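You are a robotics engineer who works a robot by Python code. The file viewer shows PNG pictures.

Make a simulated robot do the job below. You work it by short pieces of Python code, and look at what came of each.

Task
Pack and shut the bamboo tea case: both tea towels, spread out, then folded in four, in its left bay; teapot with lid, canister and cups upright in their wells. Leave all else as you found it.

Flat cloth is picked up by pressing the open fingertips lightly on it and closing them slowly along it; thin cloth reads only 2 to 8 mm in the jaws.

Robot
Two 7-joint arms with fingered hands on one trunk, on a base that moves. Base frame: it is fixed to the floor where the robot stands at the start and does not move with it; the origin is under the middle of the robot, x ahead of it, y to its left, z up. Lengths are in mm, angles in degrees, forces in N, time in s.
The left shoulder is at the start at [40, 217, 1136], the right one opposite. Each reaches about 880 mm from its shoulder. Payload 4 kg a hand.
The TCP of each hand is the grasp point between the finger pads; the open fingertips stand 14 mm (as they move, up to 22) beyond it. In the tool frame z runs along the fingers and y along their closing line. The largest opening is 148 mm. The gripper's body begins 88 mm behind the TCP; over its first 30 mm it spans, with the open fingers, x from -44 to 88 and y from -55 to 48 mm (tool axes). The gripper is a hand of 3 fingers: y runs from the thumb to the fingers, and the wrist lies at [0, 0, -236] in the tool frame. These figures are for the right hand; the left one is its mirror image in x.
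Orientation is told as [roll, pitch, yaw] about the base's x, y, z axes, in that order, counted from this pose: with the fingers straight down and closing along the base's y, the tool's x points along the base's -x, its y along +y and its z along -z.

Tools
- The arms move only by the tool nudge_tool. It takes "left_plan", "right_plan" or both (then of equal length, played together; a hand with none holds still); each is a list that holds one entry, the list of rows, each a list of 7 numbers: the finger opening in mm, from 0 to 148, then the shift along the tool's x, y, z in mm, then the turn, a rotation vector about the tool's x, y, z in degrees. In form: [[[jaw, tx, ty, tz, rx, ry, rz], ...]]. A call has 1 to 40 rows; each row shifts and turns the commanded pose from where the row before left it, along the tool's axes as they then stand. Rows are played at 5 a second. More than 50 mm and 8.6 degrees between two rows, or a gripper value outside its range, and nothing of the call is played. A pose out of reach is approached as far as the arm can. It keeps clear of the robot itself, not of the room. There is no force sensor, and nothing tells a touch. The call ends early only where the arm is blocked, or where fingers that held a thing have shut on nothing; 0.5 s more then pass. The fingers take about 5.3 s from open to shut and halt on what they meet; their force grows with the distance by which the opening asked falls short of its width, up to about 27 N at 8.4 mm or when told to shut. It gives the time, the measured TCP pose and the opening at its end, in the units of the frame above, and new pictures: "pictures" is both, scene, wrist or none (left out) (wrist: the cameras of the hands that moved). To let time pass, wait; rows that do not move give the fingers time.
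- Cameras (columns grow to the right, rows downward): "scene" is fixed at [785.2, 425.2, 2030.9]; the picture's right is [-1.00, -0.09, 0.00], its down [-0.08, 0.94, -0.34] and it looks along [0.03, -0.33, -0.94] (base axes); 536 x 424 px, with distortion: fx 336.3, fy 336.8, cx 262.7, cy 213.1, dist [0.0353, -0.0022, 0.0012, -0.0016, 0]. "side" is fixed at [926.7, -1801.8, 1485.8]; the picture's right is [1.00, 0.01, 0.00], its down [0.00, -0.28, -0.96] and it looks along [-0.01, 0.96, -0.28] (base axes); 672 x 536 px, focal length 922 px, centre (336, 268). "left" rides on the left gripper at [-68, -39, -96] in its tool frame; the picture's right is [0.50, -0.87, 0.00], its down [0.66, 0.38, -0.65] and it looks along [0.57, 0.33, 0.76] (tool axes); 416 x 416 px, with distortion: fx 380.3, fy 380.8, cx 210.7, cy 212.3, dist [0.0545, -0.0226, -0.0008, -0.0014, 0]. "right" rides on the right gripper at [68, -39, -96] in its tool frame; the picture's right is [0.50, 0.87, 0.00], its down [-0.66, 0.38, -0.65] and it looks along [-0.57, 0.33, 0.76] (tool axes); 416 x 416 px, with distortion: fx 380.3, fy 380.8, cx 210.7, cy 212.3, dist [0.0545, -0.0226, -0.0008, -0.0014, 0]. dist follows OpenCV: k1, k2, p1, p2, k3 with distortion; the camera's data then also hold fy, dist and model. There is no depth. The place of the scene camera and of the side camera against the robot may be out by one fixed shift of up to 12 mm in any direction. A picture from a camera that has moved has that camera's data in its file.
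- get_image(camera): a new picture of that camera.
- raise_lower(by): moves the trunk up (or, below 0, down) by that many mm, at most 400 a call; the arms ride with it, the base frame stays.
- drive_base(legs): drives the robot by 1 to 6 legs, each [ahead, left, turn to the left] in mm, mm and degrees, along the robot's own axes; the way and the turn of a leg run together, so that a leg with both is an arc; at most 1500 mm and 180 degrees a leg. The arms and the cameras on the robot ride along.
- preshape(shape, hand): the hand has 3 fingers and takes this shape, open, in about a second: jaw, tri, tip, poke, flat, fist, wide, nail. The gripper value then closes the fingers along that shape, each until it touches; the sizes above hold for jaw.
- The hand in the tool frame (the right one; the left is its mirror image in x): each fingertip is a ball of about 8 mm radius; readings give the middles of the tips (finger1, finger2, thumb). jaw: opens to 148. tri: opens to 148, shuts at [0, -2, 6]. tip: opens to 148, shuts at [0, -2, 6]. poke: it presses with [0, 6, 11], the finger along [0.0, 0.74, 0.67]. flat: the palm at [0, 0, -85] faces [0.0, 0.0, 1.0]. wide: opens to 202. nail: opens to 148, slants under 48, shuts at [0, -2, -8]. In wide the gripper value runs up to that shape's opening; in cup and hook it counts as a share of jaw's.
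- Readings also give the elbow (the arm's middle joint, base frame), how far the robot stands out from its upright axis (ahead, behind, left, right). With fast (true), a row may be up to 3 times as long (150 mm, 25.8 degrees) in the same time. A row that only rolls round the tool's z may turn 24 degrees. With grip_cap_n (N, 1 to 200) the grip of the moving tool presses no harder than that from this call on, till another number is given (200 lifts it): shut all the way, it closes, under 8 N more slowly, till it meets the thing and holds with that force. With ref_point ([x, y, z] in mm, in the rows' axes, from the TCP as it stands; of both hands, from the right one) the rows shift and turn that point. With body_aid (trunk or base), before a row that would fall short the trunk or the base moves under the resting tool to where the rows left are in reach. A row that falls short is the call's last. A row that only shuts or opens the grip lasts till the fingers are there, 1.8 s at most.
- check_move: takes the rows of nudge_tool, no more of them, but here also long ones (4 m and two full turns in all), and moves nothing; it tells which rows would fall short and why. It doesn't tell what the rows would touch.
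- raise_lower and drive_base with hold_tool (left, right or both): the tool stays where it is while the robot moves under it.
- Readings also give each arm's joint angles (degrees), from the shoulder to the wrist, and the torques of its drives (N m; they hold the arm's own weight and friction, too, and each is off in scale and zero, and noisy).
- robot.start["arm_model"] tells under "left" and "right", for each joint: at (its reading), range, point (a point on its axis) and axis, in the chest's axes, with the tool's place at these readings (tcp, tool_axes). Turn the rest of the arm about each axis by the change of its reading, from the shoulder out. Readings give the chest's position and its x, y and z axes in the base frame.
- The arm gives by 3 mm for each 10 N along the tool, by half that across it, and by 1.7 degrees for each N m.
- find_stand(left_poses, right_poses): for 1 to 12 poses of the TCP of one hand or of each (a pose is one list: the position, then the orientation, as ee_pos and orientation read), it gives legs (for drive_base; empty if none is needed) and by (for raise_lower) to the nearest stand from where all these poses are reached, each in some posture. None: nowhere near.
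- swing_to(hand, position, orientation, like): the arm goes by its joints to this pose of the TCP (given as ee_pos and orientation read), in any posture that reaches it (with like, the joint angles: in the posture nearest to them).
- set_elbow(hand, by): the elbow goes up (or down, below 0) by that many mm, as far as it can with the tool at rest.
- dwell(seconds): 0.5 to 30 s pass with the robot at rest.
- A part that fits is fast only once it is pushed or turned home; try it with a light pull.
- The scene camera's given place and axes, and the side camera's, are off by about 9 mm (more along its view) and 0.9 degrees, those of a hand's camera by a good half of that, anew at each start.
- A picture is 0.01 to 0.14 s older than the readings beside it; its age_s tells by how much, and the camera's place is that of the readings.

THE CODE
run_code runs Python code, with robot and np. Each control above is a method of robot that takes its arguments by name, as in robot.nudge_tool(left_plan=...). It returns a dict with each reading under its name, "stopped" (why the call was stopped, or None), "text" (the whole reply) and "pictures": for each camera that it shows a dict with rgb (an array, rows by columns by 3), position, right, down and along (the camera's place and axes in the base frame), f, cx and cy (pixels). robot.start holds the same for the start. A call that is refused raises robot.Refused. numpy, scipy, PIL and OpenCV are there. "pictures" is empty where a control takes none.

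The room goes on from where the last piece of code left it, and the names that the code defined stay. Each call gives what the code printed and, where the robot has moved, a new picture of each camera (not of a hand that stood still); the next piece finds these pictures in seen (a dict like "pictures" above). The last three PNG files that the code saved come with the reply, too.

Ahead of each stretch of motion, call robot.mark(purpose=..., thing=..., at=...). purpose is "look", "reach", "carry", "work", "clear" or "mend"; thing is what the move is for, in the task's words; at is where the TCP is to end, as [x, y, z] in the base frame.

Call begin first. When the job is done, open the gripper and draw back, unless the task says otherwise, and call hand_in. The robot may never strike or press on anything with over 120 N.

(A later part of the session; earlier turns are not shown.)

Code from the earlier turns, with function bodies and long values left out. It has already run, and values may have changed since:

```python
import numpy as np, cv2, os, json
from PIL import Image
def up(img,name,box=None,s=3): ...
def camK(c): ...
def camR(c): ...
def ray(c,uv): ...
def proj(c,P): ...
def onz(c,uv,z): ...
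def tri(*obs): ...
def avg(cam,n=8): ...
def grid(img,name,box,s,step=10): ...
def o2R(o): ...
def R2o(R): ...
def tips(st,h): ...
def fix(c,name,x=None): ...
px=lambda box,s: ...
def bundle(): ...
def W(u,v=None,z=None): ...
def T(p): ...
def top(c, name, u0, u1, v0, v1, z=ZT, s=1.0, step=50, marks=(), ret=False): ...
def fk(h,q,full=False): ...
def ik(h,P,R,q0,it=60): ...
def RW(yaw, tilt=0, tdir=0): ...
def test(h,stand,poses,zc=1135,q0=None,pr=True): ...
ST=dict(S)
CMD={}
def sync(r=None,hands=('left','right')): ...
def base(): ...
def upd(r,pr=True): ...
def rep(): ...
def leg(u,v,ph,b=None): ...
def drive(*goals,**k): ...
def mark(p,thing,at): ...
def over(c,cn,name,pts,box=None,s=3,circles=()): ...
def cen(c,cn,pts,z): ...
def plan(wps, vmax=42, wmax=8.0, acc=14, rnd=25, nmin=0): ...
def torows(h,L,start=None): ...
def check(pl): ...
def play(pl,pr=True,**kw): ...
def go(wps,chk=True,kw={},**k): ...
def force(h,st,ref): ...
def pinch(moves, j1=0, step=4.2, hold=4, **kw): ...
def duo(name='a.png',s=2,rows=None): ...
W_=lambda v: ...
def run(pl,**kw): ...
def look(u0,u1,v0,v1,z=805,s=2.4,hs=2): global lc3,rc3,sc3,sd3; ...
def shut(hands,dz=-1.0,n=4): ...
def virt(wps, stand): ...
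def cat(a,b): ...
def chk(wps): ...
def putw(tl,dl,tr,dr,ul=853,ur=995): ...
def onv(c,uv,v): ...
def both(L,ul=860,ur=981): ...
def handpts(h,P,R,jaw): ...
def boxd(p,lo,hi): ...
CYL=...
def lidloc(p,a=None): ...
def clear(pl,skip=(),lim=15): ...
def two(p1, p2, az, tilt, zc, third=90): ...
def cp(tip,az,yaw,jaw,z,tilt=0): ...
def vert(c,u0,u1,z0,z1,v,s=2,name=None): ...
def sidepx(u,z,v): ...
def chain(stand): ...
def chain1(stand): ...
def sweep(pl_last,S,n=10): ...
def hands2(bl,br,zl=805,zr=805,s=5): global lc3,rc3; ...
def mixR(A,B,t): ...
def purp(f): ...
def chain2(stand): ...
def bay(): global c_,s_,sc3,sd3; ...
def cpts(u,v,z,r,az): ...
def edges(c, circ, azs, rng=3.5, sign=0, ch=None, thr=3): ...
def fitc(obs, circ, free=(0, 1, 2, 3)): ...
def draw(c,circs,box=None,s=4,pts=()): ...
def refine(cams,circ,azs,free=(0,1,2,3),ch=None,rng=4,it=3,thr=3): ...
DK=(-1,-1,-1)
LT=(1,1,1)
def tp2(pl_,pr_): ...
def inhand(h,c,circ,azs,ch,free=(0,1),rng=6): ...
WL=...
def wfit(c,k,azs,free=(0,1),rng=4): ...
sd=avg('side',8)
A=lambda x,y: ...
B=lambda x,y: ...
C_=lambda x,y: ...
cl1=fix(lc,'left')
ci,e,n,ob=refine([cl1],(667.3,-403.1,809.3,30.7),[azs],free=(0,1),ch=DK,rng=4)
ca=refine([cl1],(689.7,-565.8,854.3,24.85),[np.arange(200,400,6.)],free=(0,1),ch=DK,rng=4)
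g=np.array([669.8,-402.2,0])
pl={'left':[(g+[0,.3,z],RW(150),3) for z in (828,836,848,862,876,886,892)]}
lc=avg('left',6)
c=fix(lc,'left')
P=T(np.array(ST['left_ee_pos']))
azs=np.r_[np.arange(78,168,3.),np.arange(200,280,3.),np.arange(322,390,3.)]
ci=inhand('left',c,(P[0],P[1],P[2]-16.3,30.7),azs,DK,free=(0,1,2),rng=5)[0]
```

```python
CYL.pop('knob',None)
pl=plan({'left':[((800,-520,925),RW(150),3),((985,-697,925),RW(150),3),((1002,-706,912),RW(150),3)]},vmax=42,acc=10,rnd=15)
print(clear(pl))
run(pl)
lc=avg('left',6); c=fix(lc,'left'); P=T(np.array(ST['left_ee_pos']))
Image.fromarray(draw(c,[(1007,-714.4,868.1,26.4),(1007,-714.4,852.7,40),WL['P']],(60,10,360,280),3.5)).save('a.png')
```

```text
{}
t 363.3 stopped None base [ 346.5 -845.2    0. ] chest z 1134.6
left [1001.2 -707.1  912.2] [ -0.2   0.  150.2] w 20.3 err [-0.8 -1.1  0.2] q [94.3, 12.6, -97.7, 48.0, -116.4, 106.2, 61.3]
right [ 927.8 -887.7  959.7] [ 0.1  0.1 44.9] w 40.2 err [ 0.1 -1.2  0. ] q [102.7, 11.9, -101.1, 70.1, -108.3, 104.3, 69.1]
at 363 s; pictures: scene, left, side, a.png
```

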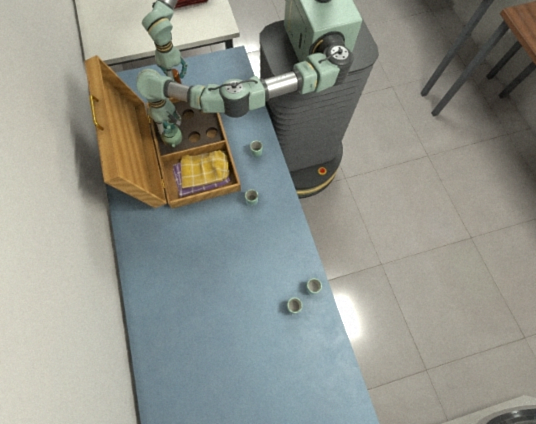

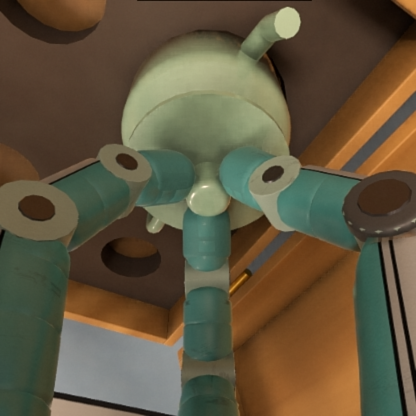

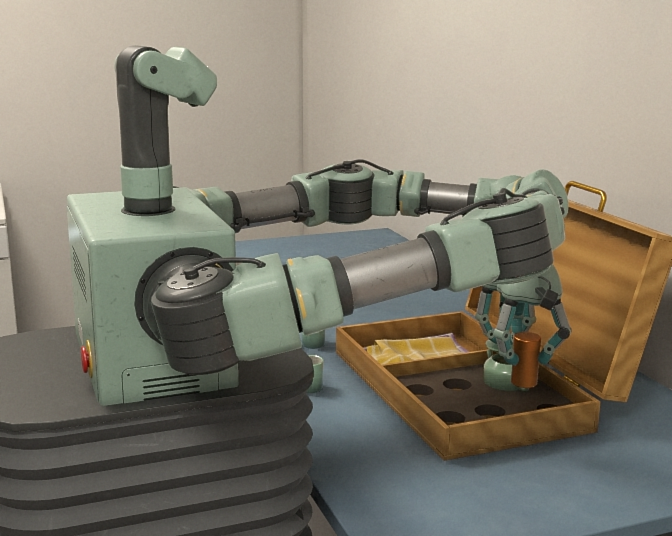

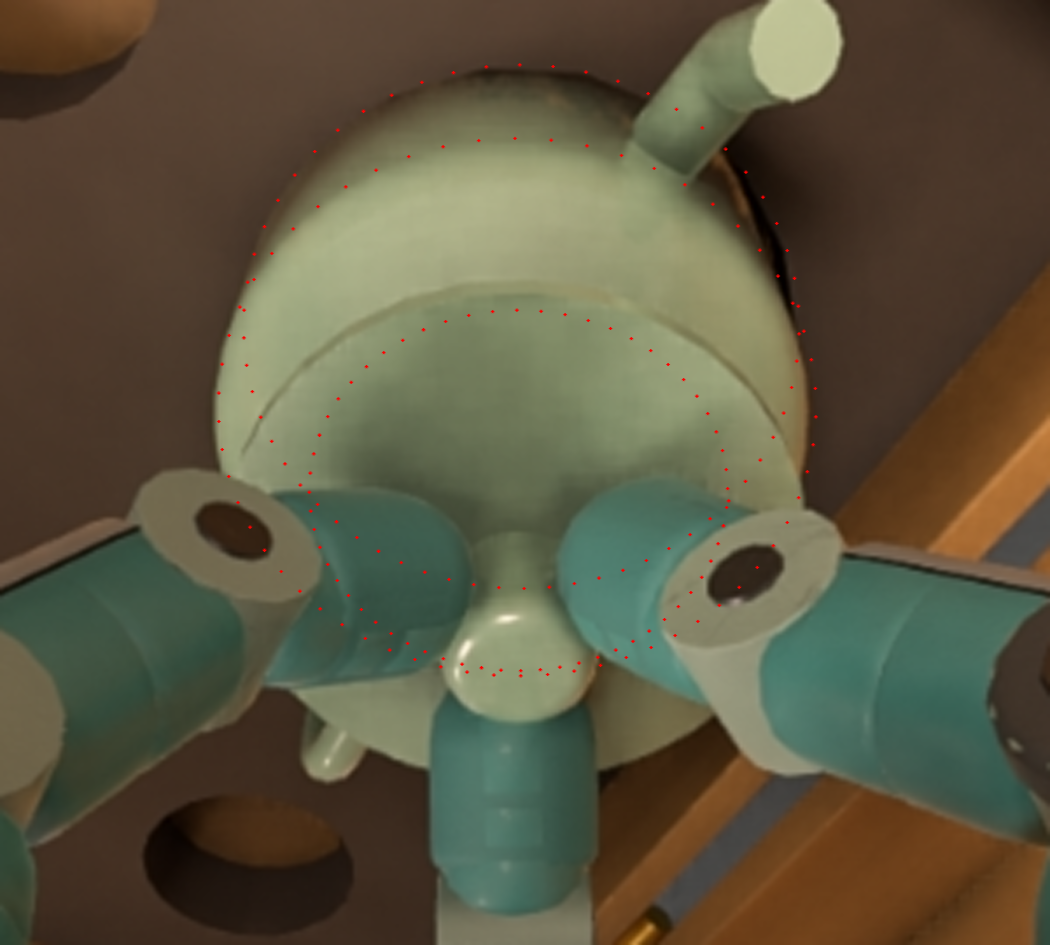

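```python
print(wfit(c,'C',np.arange(0,360,8.))[:3],wfit(c,'C',np.arange(0,360,8.),free=(0,1,3))[:3]); print(wfit(c,'1',np.arange(220,380,6.))[:3])
def sil(c,circ,azs,ch=None,rng=4,free=(0,1)): return refine([c],circ,[np.array(azs,float)],free=free,ch=ch,rng=rng)
r=sil(c,(1007,-714.4,852.7,40),np.r_[np.arange(176,204,2.),np.arange(28,60,2.)],ch=(-.3,-1,-.3)); print('pot',r[:3])
r2=sil(c,(P[0],P[1],P[2]-16.4,30.7),np.r_[np.arange(254,278,2.),np.arange(324,346,2.),np.arange(50,64,2.)],ch=(-.3,-1,-.3)); print('lid',r2[:3],r2[0][:3]-P)
Image.fromarray(draw(c,[r[0],r2[0],(*r2[0][:2],r2[0][2]-2.8,30.7)],(100,50,320,260),5,[r[3][0][1],r2[3][0][1]])).save('a.png')
```

```text
(array([1014.34, -839.05,  826.6 ,   20.5 ]), 0.8, 45) (array([1014.54, -839.29,  826.6 ,   21.14]), 0.11, 45)
(array([ 919.29, -697.02,  826.6 ,   25.1 ]), 0.19, 21)
pot (array([1006.96, -716.02,  852.7 ,   40.  ]), 0.3, 30)
lid (array([1001.93, -706.16,  895.8 ,   30.7 ]), 0.12, 28) [  0.68442252   0.98159373 -16.4       ]
at 363 s; pictures: a.png
```

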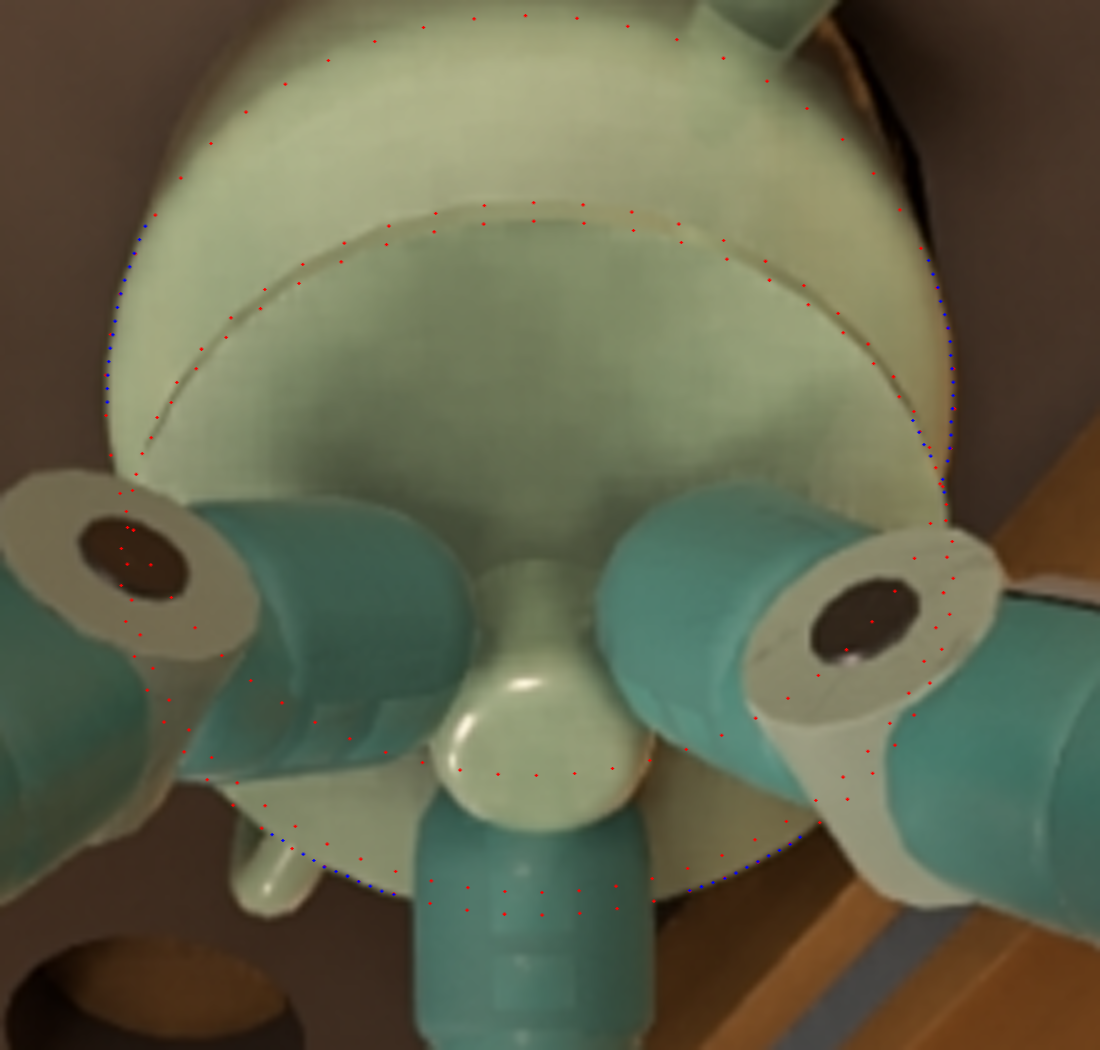

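```python
WL['C']=(1014.5,-839.3,826.6,21.1)
g=np.array([1006.4,-715.0,0])
pl={'left':[(np.array([1004.5,-711,909.]),RW(150),3)]+[(g+[0,0,z],RW(150),3) for z in (904,899,896)]}
run(pl); ref=dict(ST)
lc=avg('left',6); c=fix(lc,'left'); P=T(np.array(ST['left_ee_pos']))
r=sil(c,(1006.5,-715,852.7,40),np.r_[np.arange(176,200,2.),np.arange(36,60,2.)],ch=(-.3,-1,-.3)); print('pot',r[:3])
Image.fromarray(draw(c,[(1006.3,-715,868.1,26.4),(1006.3,-715,852.7,40),(P[0]+.7,P[1]+1,P[2]-16.4,30.7)],(90,20,330,260),4.4)).save('a.png')
```

```text
t 365.3 stopped None base [ 346.5 -845.2    0. ] chest z 1134.6
left [1004.7 -714.4  896.2] [ -0.2   0.  150.3] w 20.6 err [-1.7  0.6  0.2] q [92.7, 11.0, -97.6, 45.7, -116.5, 104.7, 61.5]
right [ 927.8 -887.8  959.7] [ 0.1  0.1 44.9] w 39.5 err [ 0.2 -1.4  0. ] q [102.7, 11.9, -101.1, 70.1, -108.3, 104.3, 69.0]
pot (array([1007.01, -715.97,  852.7 ,   40.  ]), 0.26, 24)
at 365 s; pictures: scene, left, side, a.png
```

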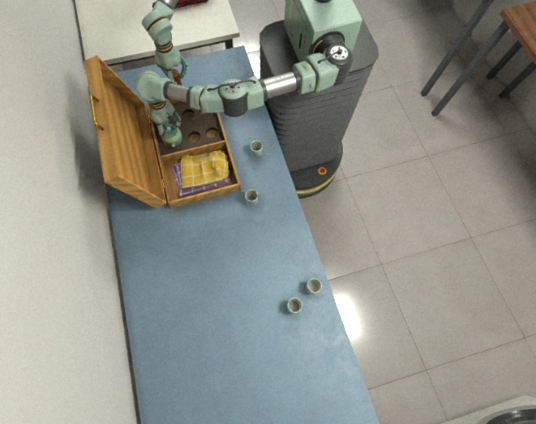

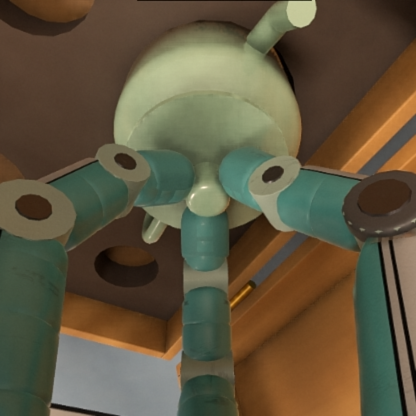

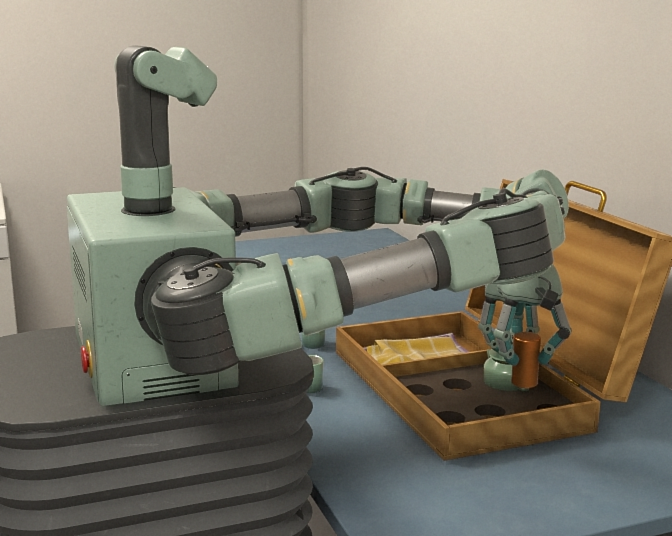

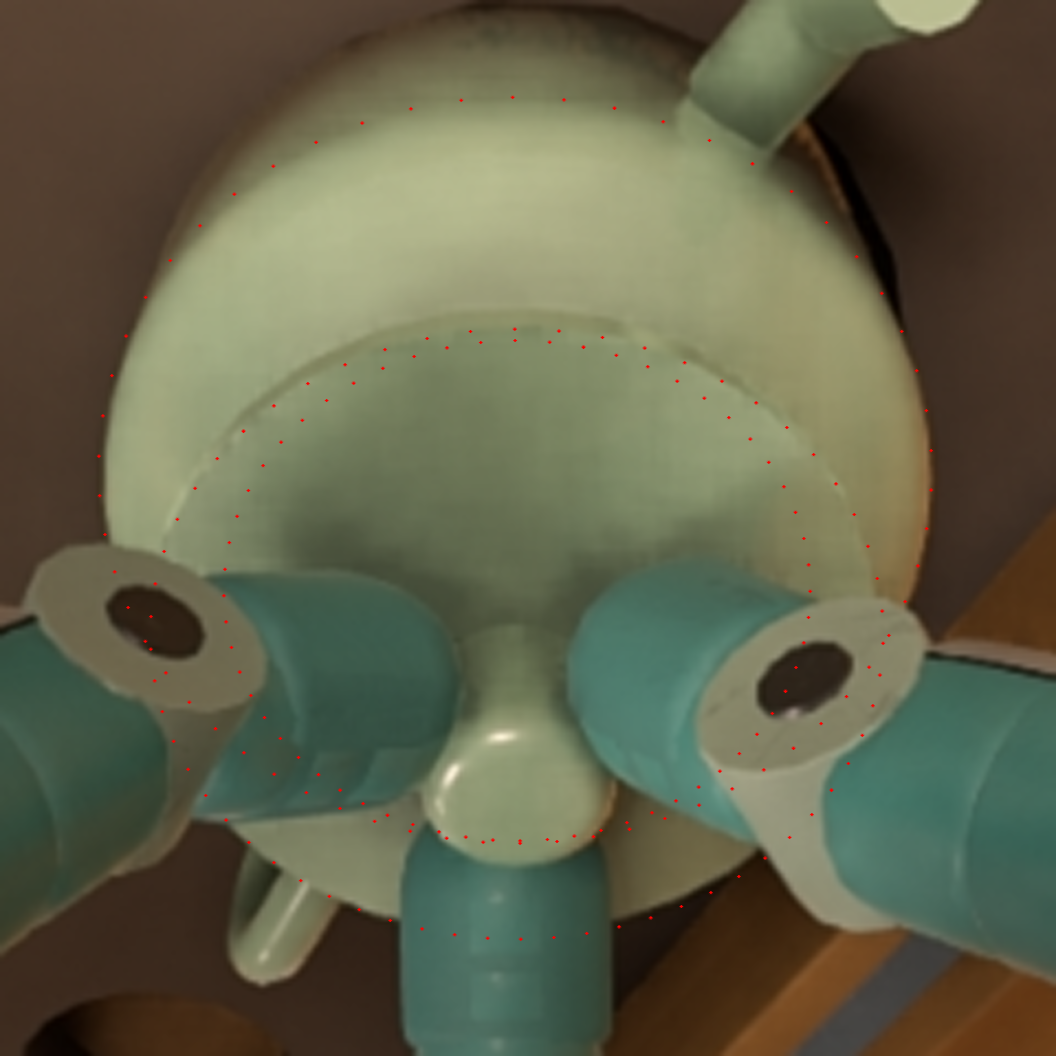

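```python
g=np.array([1007.4,-716.5,0])
pl={'left':[(g+[0,0,z],RW(150),3) for z in (895.5,894.5,892.5,890,888,886.3,885.8)]}
run(pl); print(force('left',ST,ref))
lc=avg('left',6); c=fix(lc,'left'); P=T(np.array(ST['left_ee_pos']))
r2=sil(c,(P[0]+.7,P[1]+1,P[2]-16.4,30.7),np.r_[np.arange(254,278,2.),np.arange(324,346,2.),np.arange(50,64,2.)],ch=(-.3,-1,-.3)); print('lid',r2[:3],r2[0][:3]-P)
Image.fromarray(draw(c,[(1006.3,-715,852.7,40),(P[0]+.7,P[1]+1,P[2]-16.4,30.7)],(90,20,330,260),4.4)).save('a.png')
up(avg('side',8)['rgb'],'b.png',(470,325,550,400),10)
```

```text
t 366.7 stopped None base [ 346.5 -845.2    0. ] chest z 1134.7
left [1005.4 -716.4  888.4] [-2.000e-01  1.000e-01  1.503e+02] w 20.3 err [-2.   0.1  2.6] q [91.9, 10.6, -97.5, 45.0, -116.6, 103.8, 61.6]
right [ 927.5 -887.9  959.9] [ 0.1  0.1 44.9] w 39.5 err [-0.1 -1.4  0.2] q [102.6, 11.9, -101.2, 70.1, -108.3, 104.3, 69.0]
[ 0.3 -0.5  4.2]
lid (array([1005.3 , -715.05,  872.  ,   30.7 ]), 0.1, 24) [ -0.0786922    1.39843866 -16.4       ]
at 367 s; pictures: scene, left, side, a.png, b.png
```

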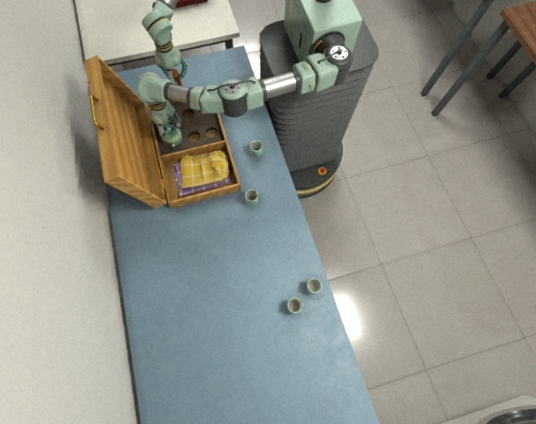

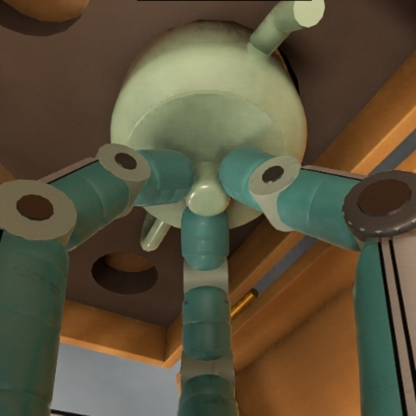

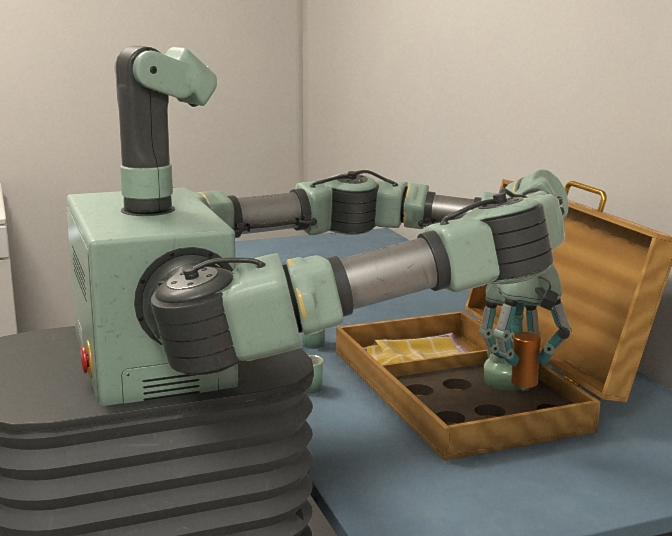

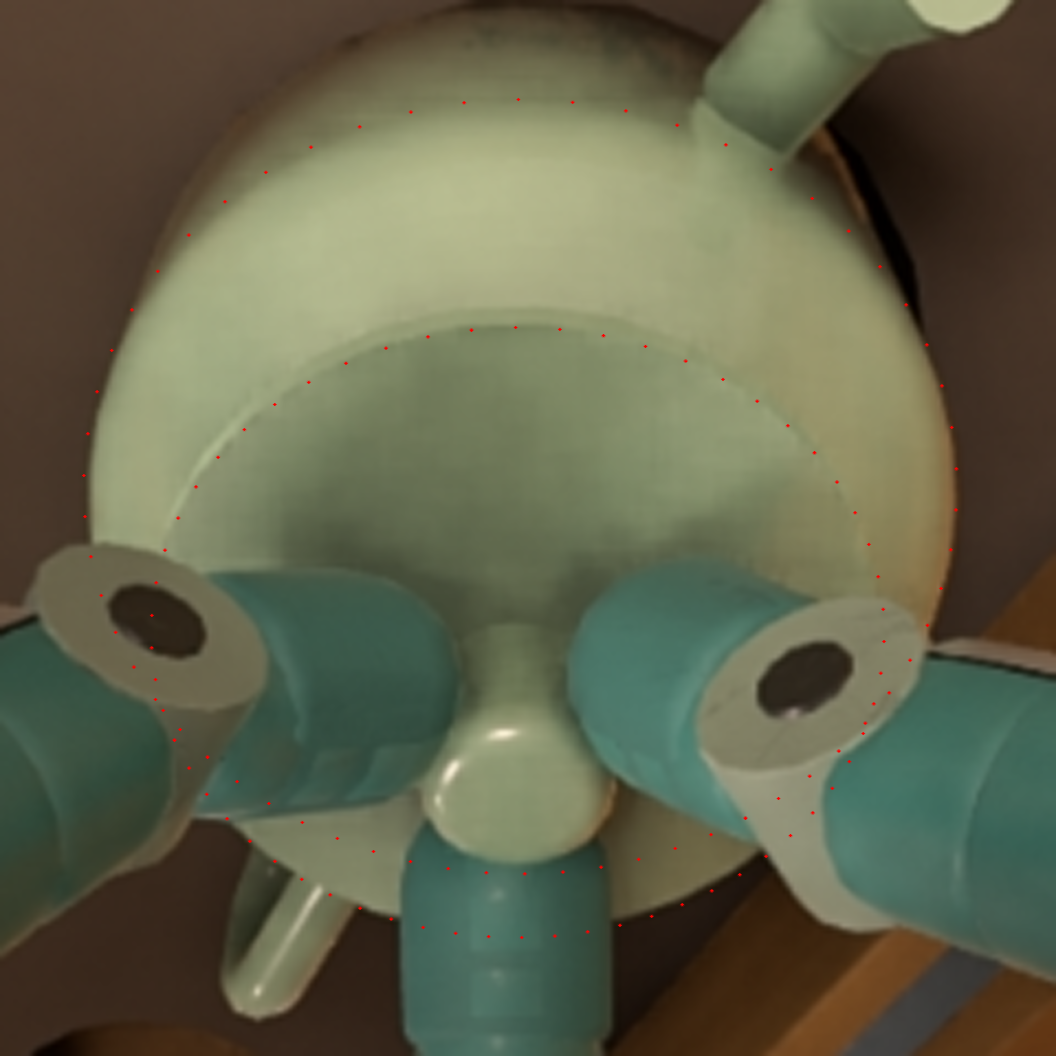

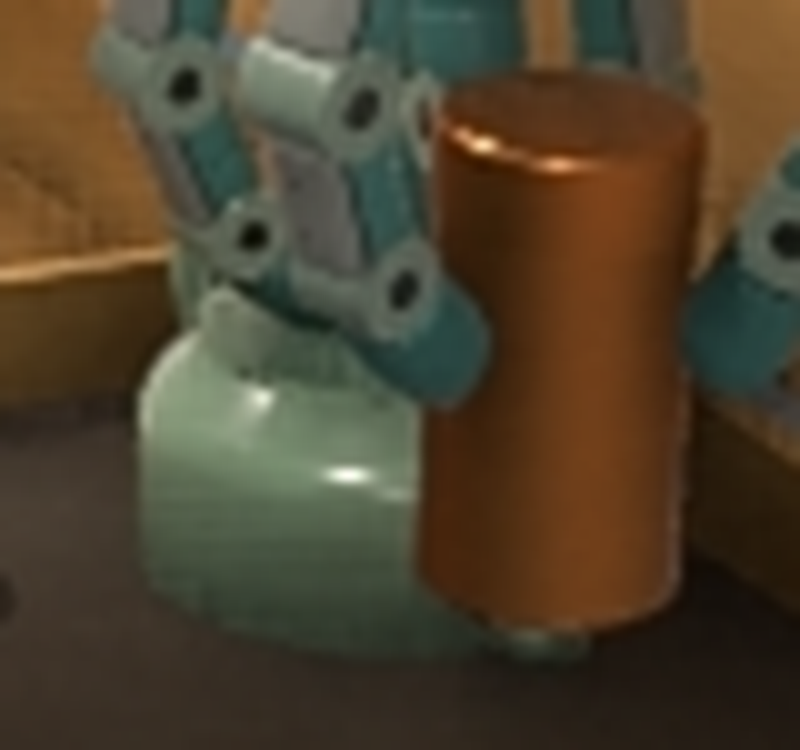

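```python
CYL['pot']=(1006.3,-715,40,872); CYL['knob']=(1006.3,-715,8,889); CYL['handle']=(1006,-768,14,868); CYL['spout']=(1006,-655,14,874)
CYL['cupA']=(689.5,-563.5,25,854)
print(robot.start['arm_model']['right']['range'])
for S in ((340,-660,6),(343,-640,3),(338,-690,8)):
    print(S)
    for nm,w in {'can':{'right':[((1014.5,-839.3,930),RW(45),24),((1014.5,-839.3,857),RW(45),24)]},
      'A':{'right':[((800,-700,930),RW(70),24),((689.5,-563.5,900),RW(90),24),((689.5,-563.5,845),RW(90),24)]},
      'w4':{'right':[((844.6,-810.8,930),RW(90),24),((844.6,-810.8,852),RW(90),24)]},
      'B':{'left':[((768,-366,930),RW(90),3),((768,-366,845),RW(90),3),((768,-366,930),RW(90),3),((844.8,-696,930),RW(90),3),((844.8,-696,852),RW(90),3)]}}.items():
        print('  ',nm,chk(virt(w,S))[:200])
```

```text
[[-66.0, 170.0], [-23.0, 147.0], [-147.0, 147.0], [2.0, 144.0], [-164.0, 164.0], [-164.0, 164.0], [-172.0, 172.0]]
(340, -660, 6)
   can every row is in reach
   A every row is in reach
   w4 every row is in reach
   B left hand would fall short: row 18, 19 (row 18: the arm would meet the other arm; short by 12.0 mm and 0.0 degrees; another posture of the arm reaches the last pose; with body_aid the robot looks for 
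(343, -640, 3)
   can every row is in reach
   A every row is in reach
   w4 every row is in reach
   B left hand would fall short: row 18, 19 (row 18: the arm would meet the other arm; short by 4.0 mm and 0.0 degrees; another posture of the arm reaches the last pose; with body_aid the robot looks for a
(338, -690, 8)
   can every row is in reach
   A every row is in reach
   w4 every row is in reach
   B left hand would fall short: row 18, 19 (row 18: the arm would meet the other arm; short by 4.0 mm and 0.0 degrees; another posture of the arm reaches the last pose; with body_aid the robot looks for a
at 367 s; pictures: scene, side
```

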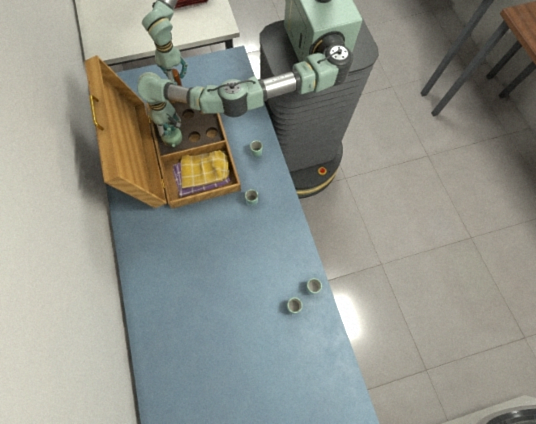

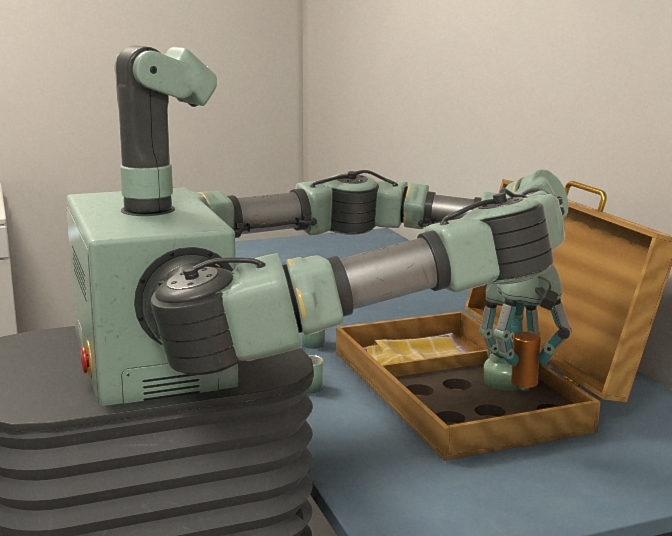

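```python
S=(337,-670,6)
mark('clear','teapot lid',(1000,-700,935))
g=np.array([1006.5,-716.3,0])
run({'left':[(g+[0,0,887.6],RW(150),j) for j in (28,38,38)]})
V=virt({'left':[((768,-366.5,915),RW(90),72)],'right':[((1000,-848,945),RW(45),24)]},S)
print(V['left'][0][0],V['right'][0][0])
R0=CMD['right']
pl=plan({'left':[(g+[0,0,925],RW(150),42),V['left'][0]],'right':[(R0[0]+[5,-25,0],R0[1],24),V['right'][0]]},vmax=40,acc=12,rnd=12)
print(clear(pl,skip=('knob','pot')),clear(sweep({h:pl[h][-1] for h in pl},S),lim=30))
mark('carry','canister',(1014.5,-839.3,857))
run(pl)
sc=avg('scene',4); sd=avg('side',6); up(sd['rgb'],'b.png',(460,325,560,400),9)
```

```text
t 368.1 stopped None base [ 346.5 -845.2    0. ] chest z 1134.7
left [1004.5 -716.5  888.5] [ -0.2   0.  150.3] w 38.5 err [-2.  -0.2  0.9] q [91.9, 10.7, -97.5, 45.4, -116.6, 103.9, 61.8]
right [ 927.8 -887.9  959.7] [ 0.1  0.1 44.9] w 39.5 err [ 0.2 -1.5  0. ] q [102.6, 11.8, -101.2, 70.0, -108.3, 104.3, 69.0]
[ 806.67269451 -588.00213339  915.        ] [  987.51029926 -1090.95741044   945.        ]
Traceback (most recent call last):
  File "code169", line 8, in <module>
    pl=plan({'left':[(g+[0,0,925],RW(150),42),V['left'][0]],'right':[(R0[0]+[5,-25,0],R0[1],24),V['right'][0]]},vmax=40,acc=12,rnd=12)
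                                  ~~^^^^^
  File "code9", line 5, in RW
    return Rot.from_rotvec(ax*np.radians(tilt)).as_matrix()@Rot.from_euler('z',yaw,degrees=True).as_matrix()@R0
           ~~~~~~~~~~~~~~~~~~~~~~~~~~~~~~~~~~~~~~~~~~~~~~~~~~~~~~~~~~~~~~~~~~~~~~~~~~~~~~~~~~~~~~~~~~~~~~~~~^~~
ValueError: setting an array element with a sequence. The requested array has an inhomogeneous shape after 1 dimensions. The detected shape was (3,) + inhomogeneous part.
at 368 s; pictures: scene, left, side
```

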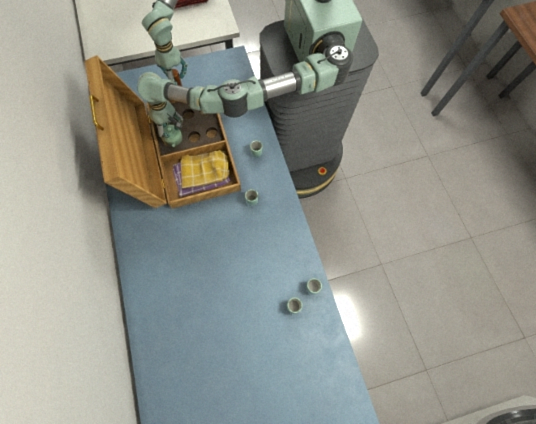

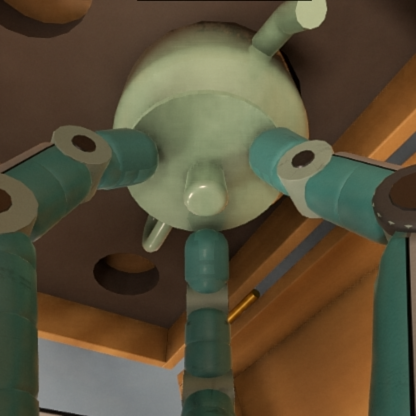

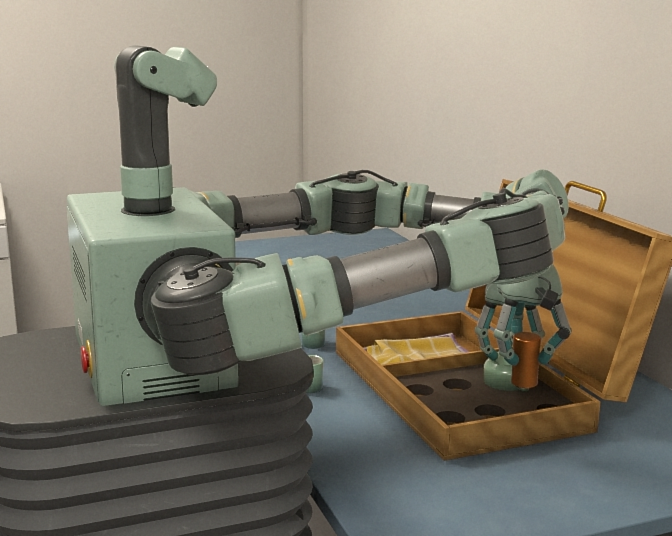

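```python
R0=np.diag([-1.,1,-1]); print(np.abs(RW(150)-CMD['left'][1]).max(),np.abs(RW(45)-CMD['right'][1]).max())
assert np.abs(RW(150)-CMD['left'][1]).max()<1e-6
cr=CMD['right']
pl=plan({'left':[(g+[0,0,925],RW(150),42),V['left'][0]],'right':[(cr[0]+[5,-25,0],cr[1],24),V['right'][0]]},vmax=40,acc=12,rnd=12)
print(clear(pl),clear(sweep({h:pl[h][-1] for h in pl},S),lim=30))
mark('carry','canister',(1014.5,-839.3,857))
run(pl)
sd=avg('side',6); up(sd['rgb'],'b.png',(460,325,560,400),9)
```

```text
0.0 0.0037034686182125126
{('left', 'pot'): (13.1, 0), ('left', 'knob'): (11.0, 0)} {}
t 371.7 stopped None base [ 346.5 -845.2    0. ] chest z 1134.7
left [ 805.5 -588.9  914.9] [ 0.  -0.1 84.1] w 71.0 err [-1.2 -0.9 -0.1] q [102.0, 50.2, -103.1, 112.4, -115.8, 100.6, 23.8]
right [  987.5 -1092.2   945. ] [ 0.1 -0.1 38.9] w 39.9 err [-0.1 -1.2  0. ] q [101.7, 26.9, -107.1, 56.7, -107.3, 103.7, 46.6]
at 372 s; pictures: scene, right, left, side, b.png
```

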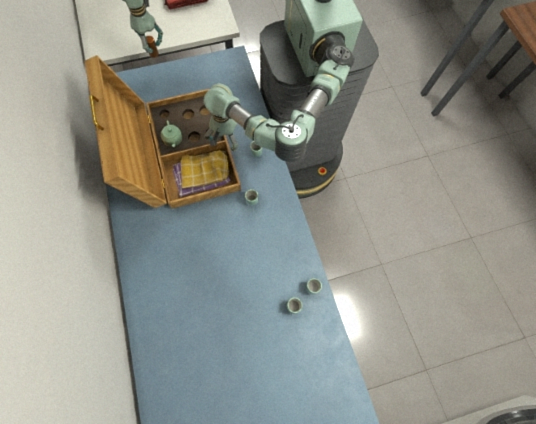

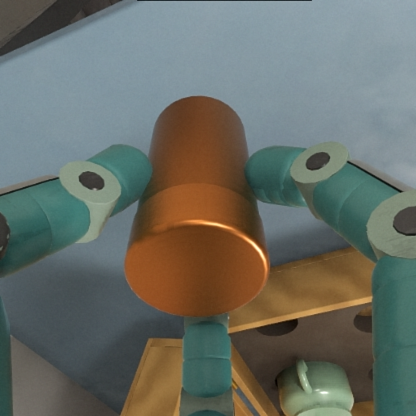

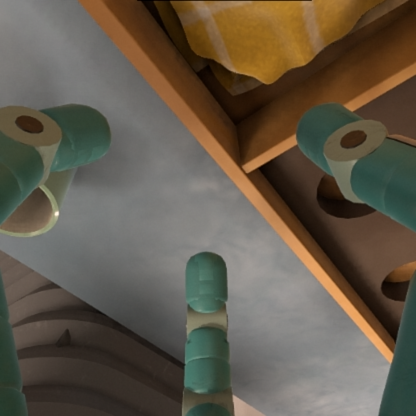

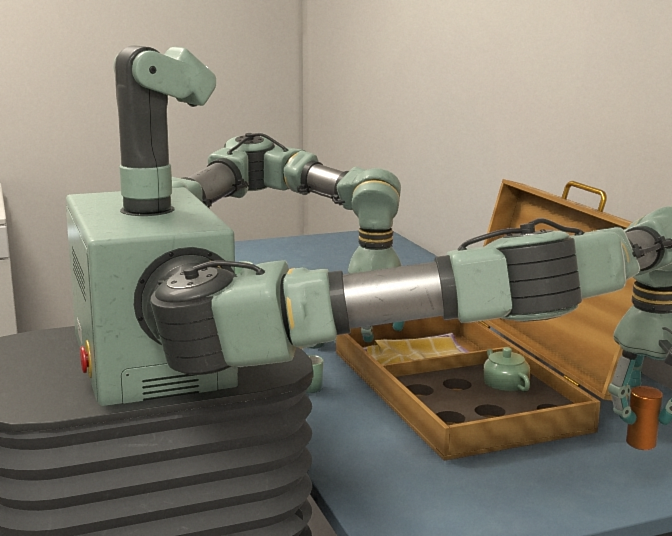

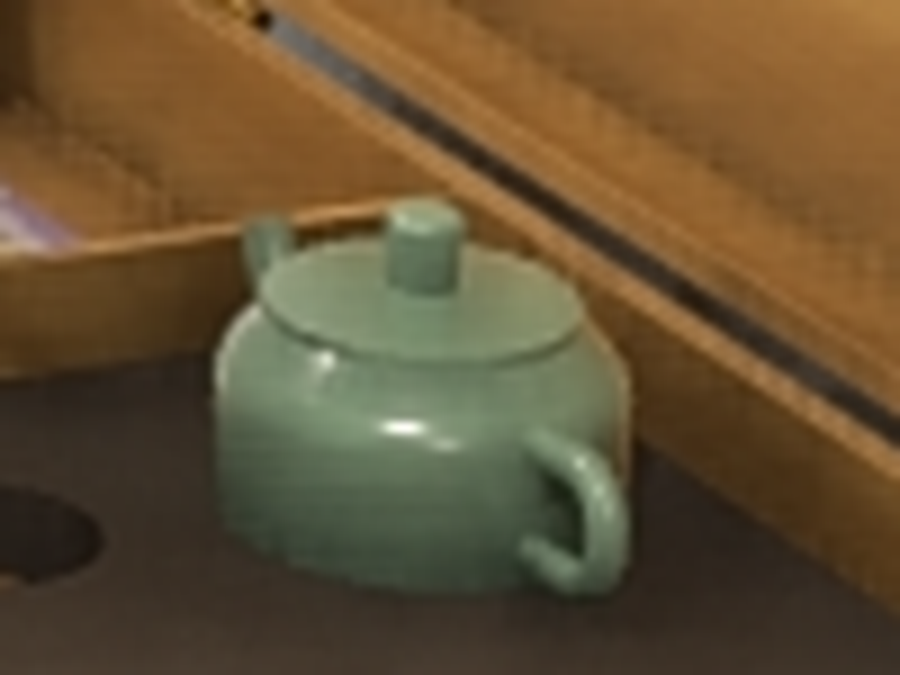

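```python
drive(S)
CMD['right'][2]=24; CMD['left'][2]=72
lc=avg('left',6); rc=avg('right',6); cl=fix(lc,'left'); cr=fix(rc,'right')
Image.fromarray(draw(cl,[(768.2,-366.5,854.3,24.85),(768.2,-366.5,800.5,23)],None,2.2)).save('a.png')
Image.fromarray(draw(cr,list(WL.values()),None,2.2)).save('b.png')
```

```text
t 374.0 stopped None base [ 339.1 -670.1    5.9] chest z 1134.6
left [ 768.1 -368.6  915.2] [ 0.  -0.2 90. ] w 71.0 err [0. 0. 0.] q [102.0, 50.3, -103.1, 112.4, -115.8, 100.6, 23.8]
right [1000.9 -850.9  944.4] [ 0.1 -0.1 44.7] w 39.9 err [0. 0. 0.] q [101.6, 26.7, -107.1, 56.4, -107.3, 103.7, 46.4]
at 374 s; pictures: scene, right, left, side, a.png, b.png
```

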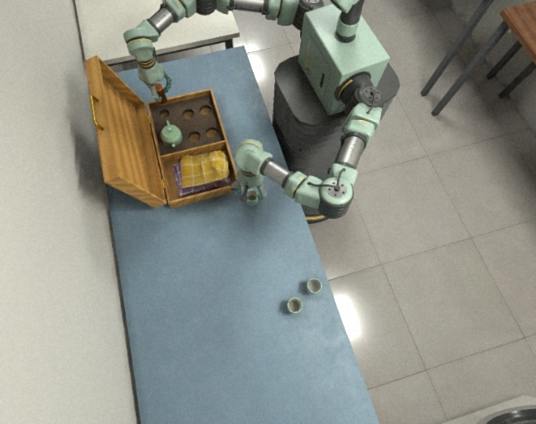

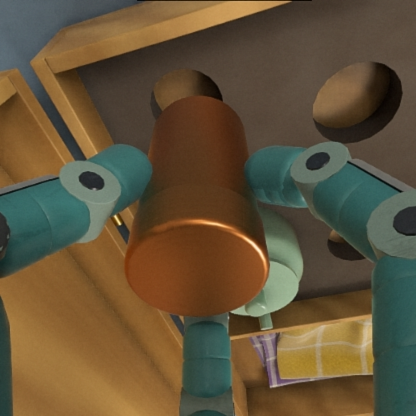

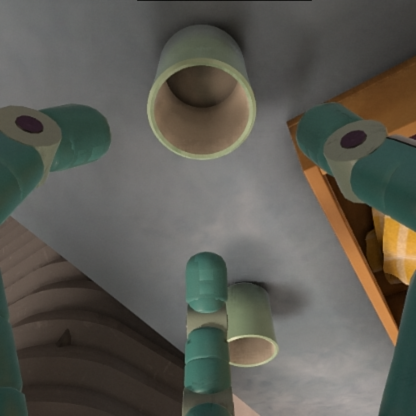

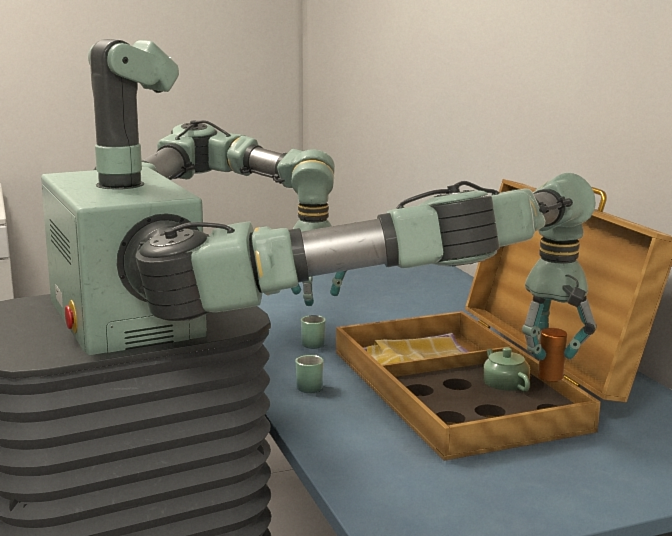

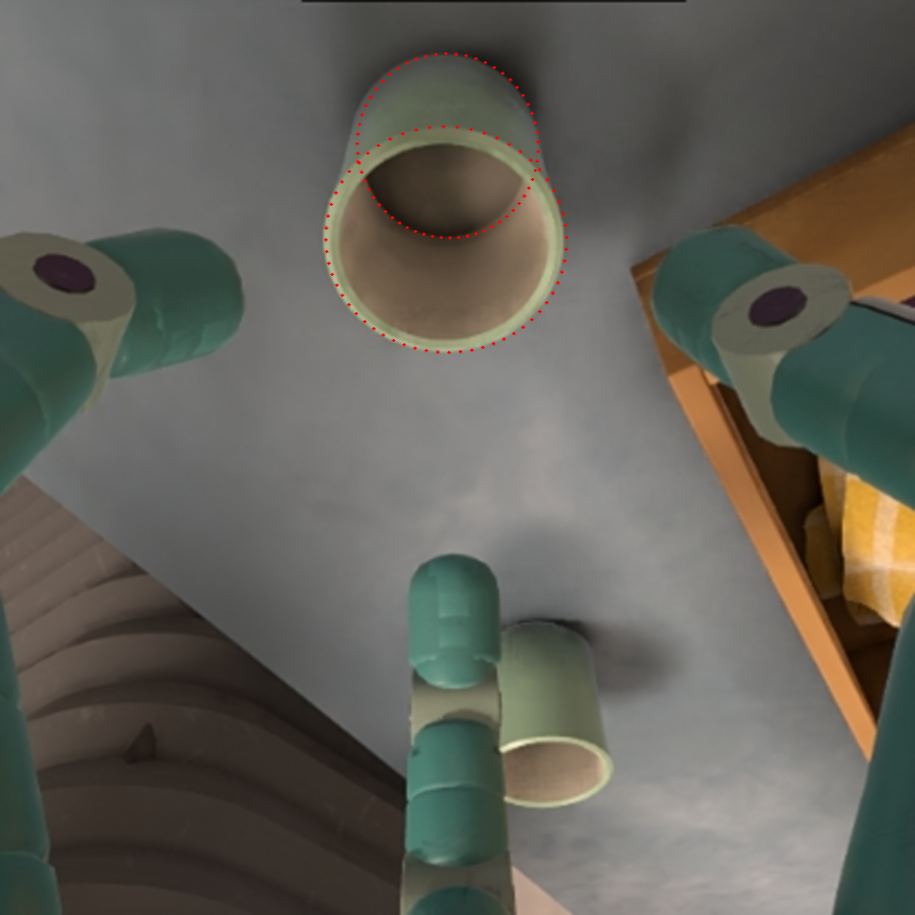

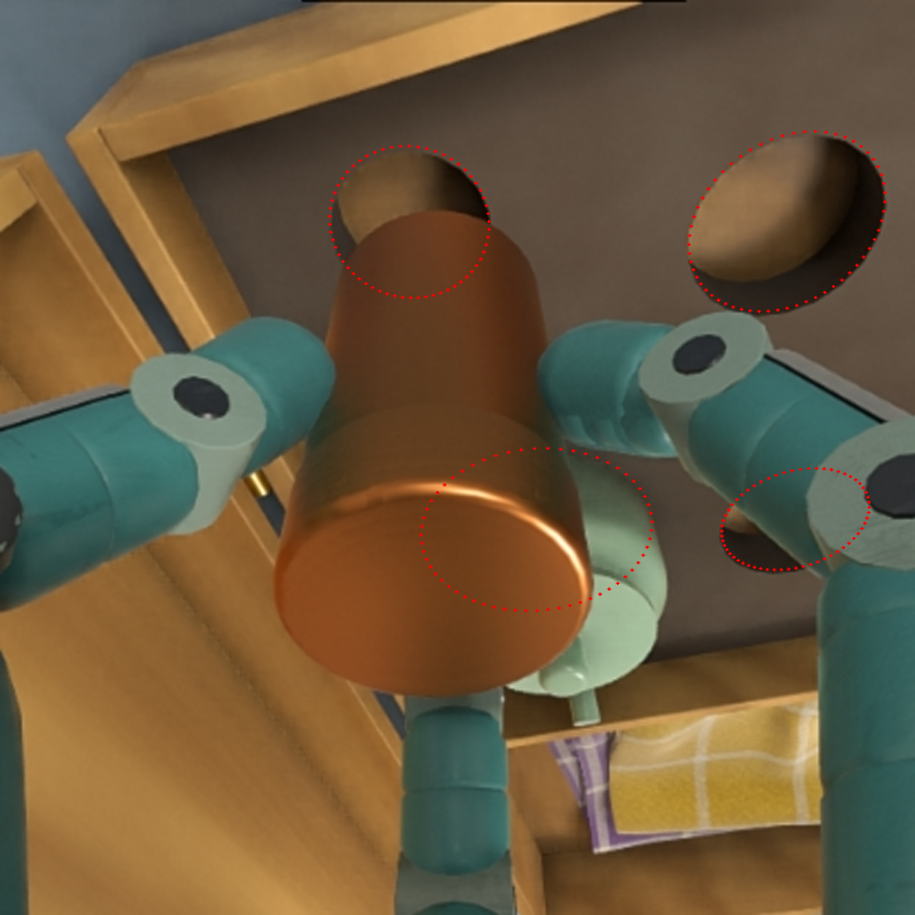

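```python
def cupfit(c,uv,z=854.3,azs=None,rng=4,free=(0,1)):
    return refine([c],(uv[0],uv[1],z,22.4),[np.arange(0,360,6.) if azs is None else azs],free=free,ch=LT,rng=rng)
print('B out',refine([cl],(768.2,-366.5,854.3,24.85),[np.arange(120,360,6.)],free=(0,1),ch=DK,rng=3)[:3])
print('B in',cupfit(cl,(768.2,-366.5),free=(0,1,3))[:3])
print('C',wfit(cr,'C',np.r_[np.arange(170,385,6.)])[:3],wfit(cr,'C',np.r_[np.arange(170,385,6.)],free=(0,1,3))[:3]); print('3',wfit(cr,'3',np.arange(0,360,6.))[:3])
Pr=T(np.array(ST['right_ee_pos']))
top_=inhand('right',cr,(Pr[0]+.8,Pr[1]-.8,Pr[2]+25.5,20),np.arange(0,150,5.),(-1,0,1)); print('top',top_)
bot_=inhand('right',cr,(Pr[0]+.8,Pr[1]-.8,Pr[2]-50.5,19.4),np.arange(185,330,5.),None,rng=3); print('bot',bot_)
Image.fromarray(draw(cr,[top_[0],bot_[0],WL['C']],(100,50,300,330),3.6)).save('a.png')
```

```text
B out (array([ 767.76, -366.06,  854.3 ,   24.85]), 0.2, 39)
B in (array([ 767.73, -366.17,  854.3 ,   21.62]), 0.1, 59)
C (array([1014.66, -837.96,  826.6 ,   21.1 ]), 0.2, 33) (array([1014.66, -837.77,  826.6 ,   21.25]), 0.12, 33)
3 (array([ 918.73, -809.51,  826.6 ,   25.1 ]), 0.2, 60)
top (array([1001.78, -853.42,  969.9 ,   20.  ]), array([ 0.88, -2.48, 25.5 ]), 0.1, 20)
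bot (array([1002.17, -851.42,  893.9 ,   19.4 ]), array([  1.27,  -0.48, -50.5 ]), 0.1, 28)
at 374 s; pictures: a.png
```

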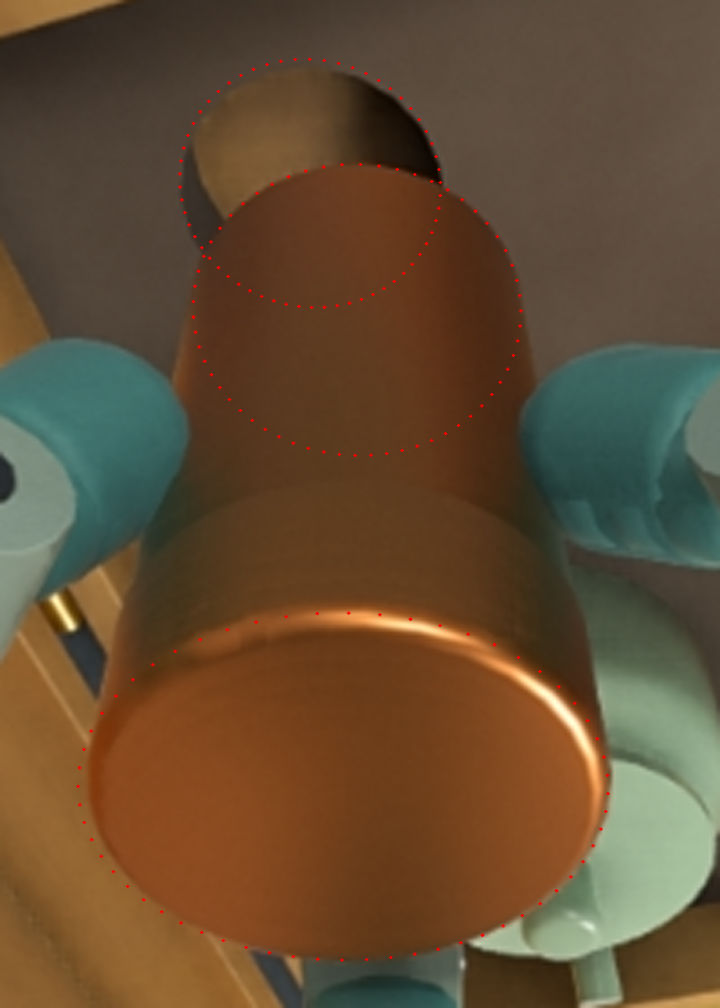

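```python
CYL['cupB']=(767.7,-366.2,24.8,854.3)
pl=plan({'left':[((768.3,-366.2,895),RW(90),68),((768.3,-366.2,846.5),RW(90),68)],'right':[((1013.6,-837.8,915),RW(45),24),((1013.6,-837.8,882),RW(45),24)]},vmax=20,acc=7,rnd=8)
print(clear(pl), clear({'right':[(np.array([1013.6,-837.8,858]),RW(45),j) for j in (40,54)]}))
mark('carry','canister',(1013.6,-837.8,858))
run(pl)
lc=avg('left',4); rc=avg('right',6); cl=fix(lc,'left'); cr=fix(rc,'right'); Pr=T(np.array(ST['right_ee_pos']))
print('B in',cupfit(cl,(767.7,-366.2),free=(0,1,3))[:3])
print('C',wfit(cr,'C',np.r_[np.arange(190,325,4.)],rng=3)[:3])
bot=(Pr[0]+1.25,Pr[1]-.5,Pr[2]-50.5,19.4); print(bot)
Image.fromarray(draw(cr,[bot,(1014.66,-837.9,826.6,21.1)],(130,60,280,190),7)).save('a.png')
```

```text
{('left', 'cupB'): (8.9, 5)} {('right', 'rightw'): (10.5, 1), ('right', 'handle'): (10.7, 1)}
t 376.6 stopped None base [ 339.1 -670.2    5.9] chest z 1134.7
left [ 768.  -366.1  846.1] [-0.  -0.1 90. ] w 68.2 err [-0.3  0.1 -0.4] q [93.4, 50.1, -104.4, 111.6, -120.7, 93.4, 27.5]
right [1013.1 -837.8  882. ] [ 0.1 -0.1 44.7] w 40.6 err [-0.5 -0.  -0. ] q [94.6, 23.4, -106.0, 50.8, -107.5, 97.8, 47.3]
B in (array([ 768.5 , -365.75,  854.3 ,   21.46]), 0.12, 54)
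C (array([1014.47, -837.72,  826.6 ,   21.1 ]), 0.11, 34)
(np.float64(1014.3063941048247), np.float64(-838.3254665282799), np.float64(831.5), 19.4)
at 377 s; pictures: scene, right, left, side, a.png
```

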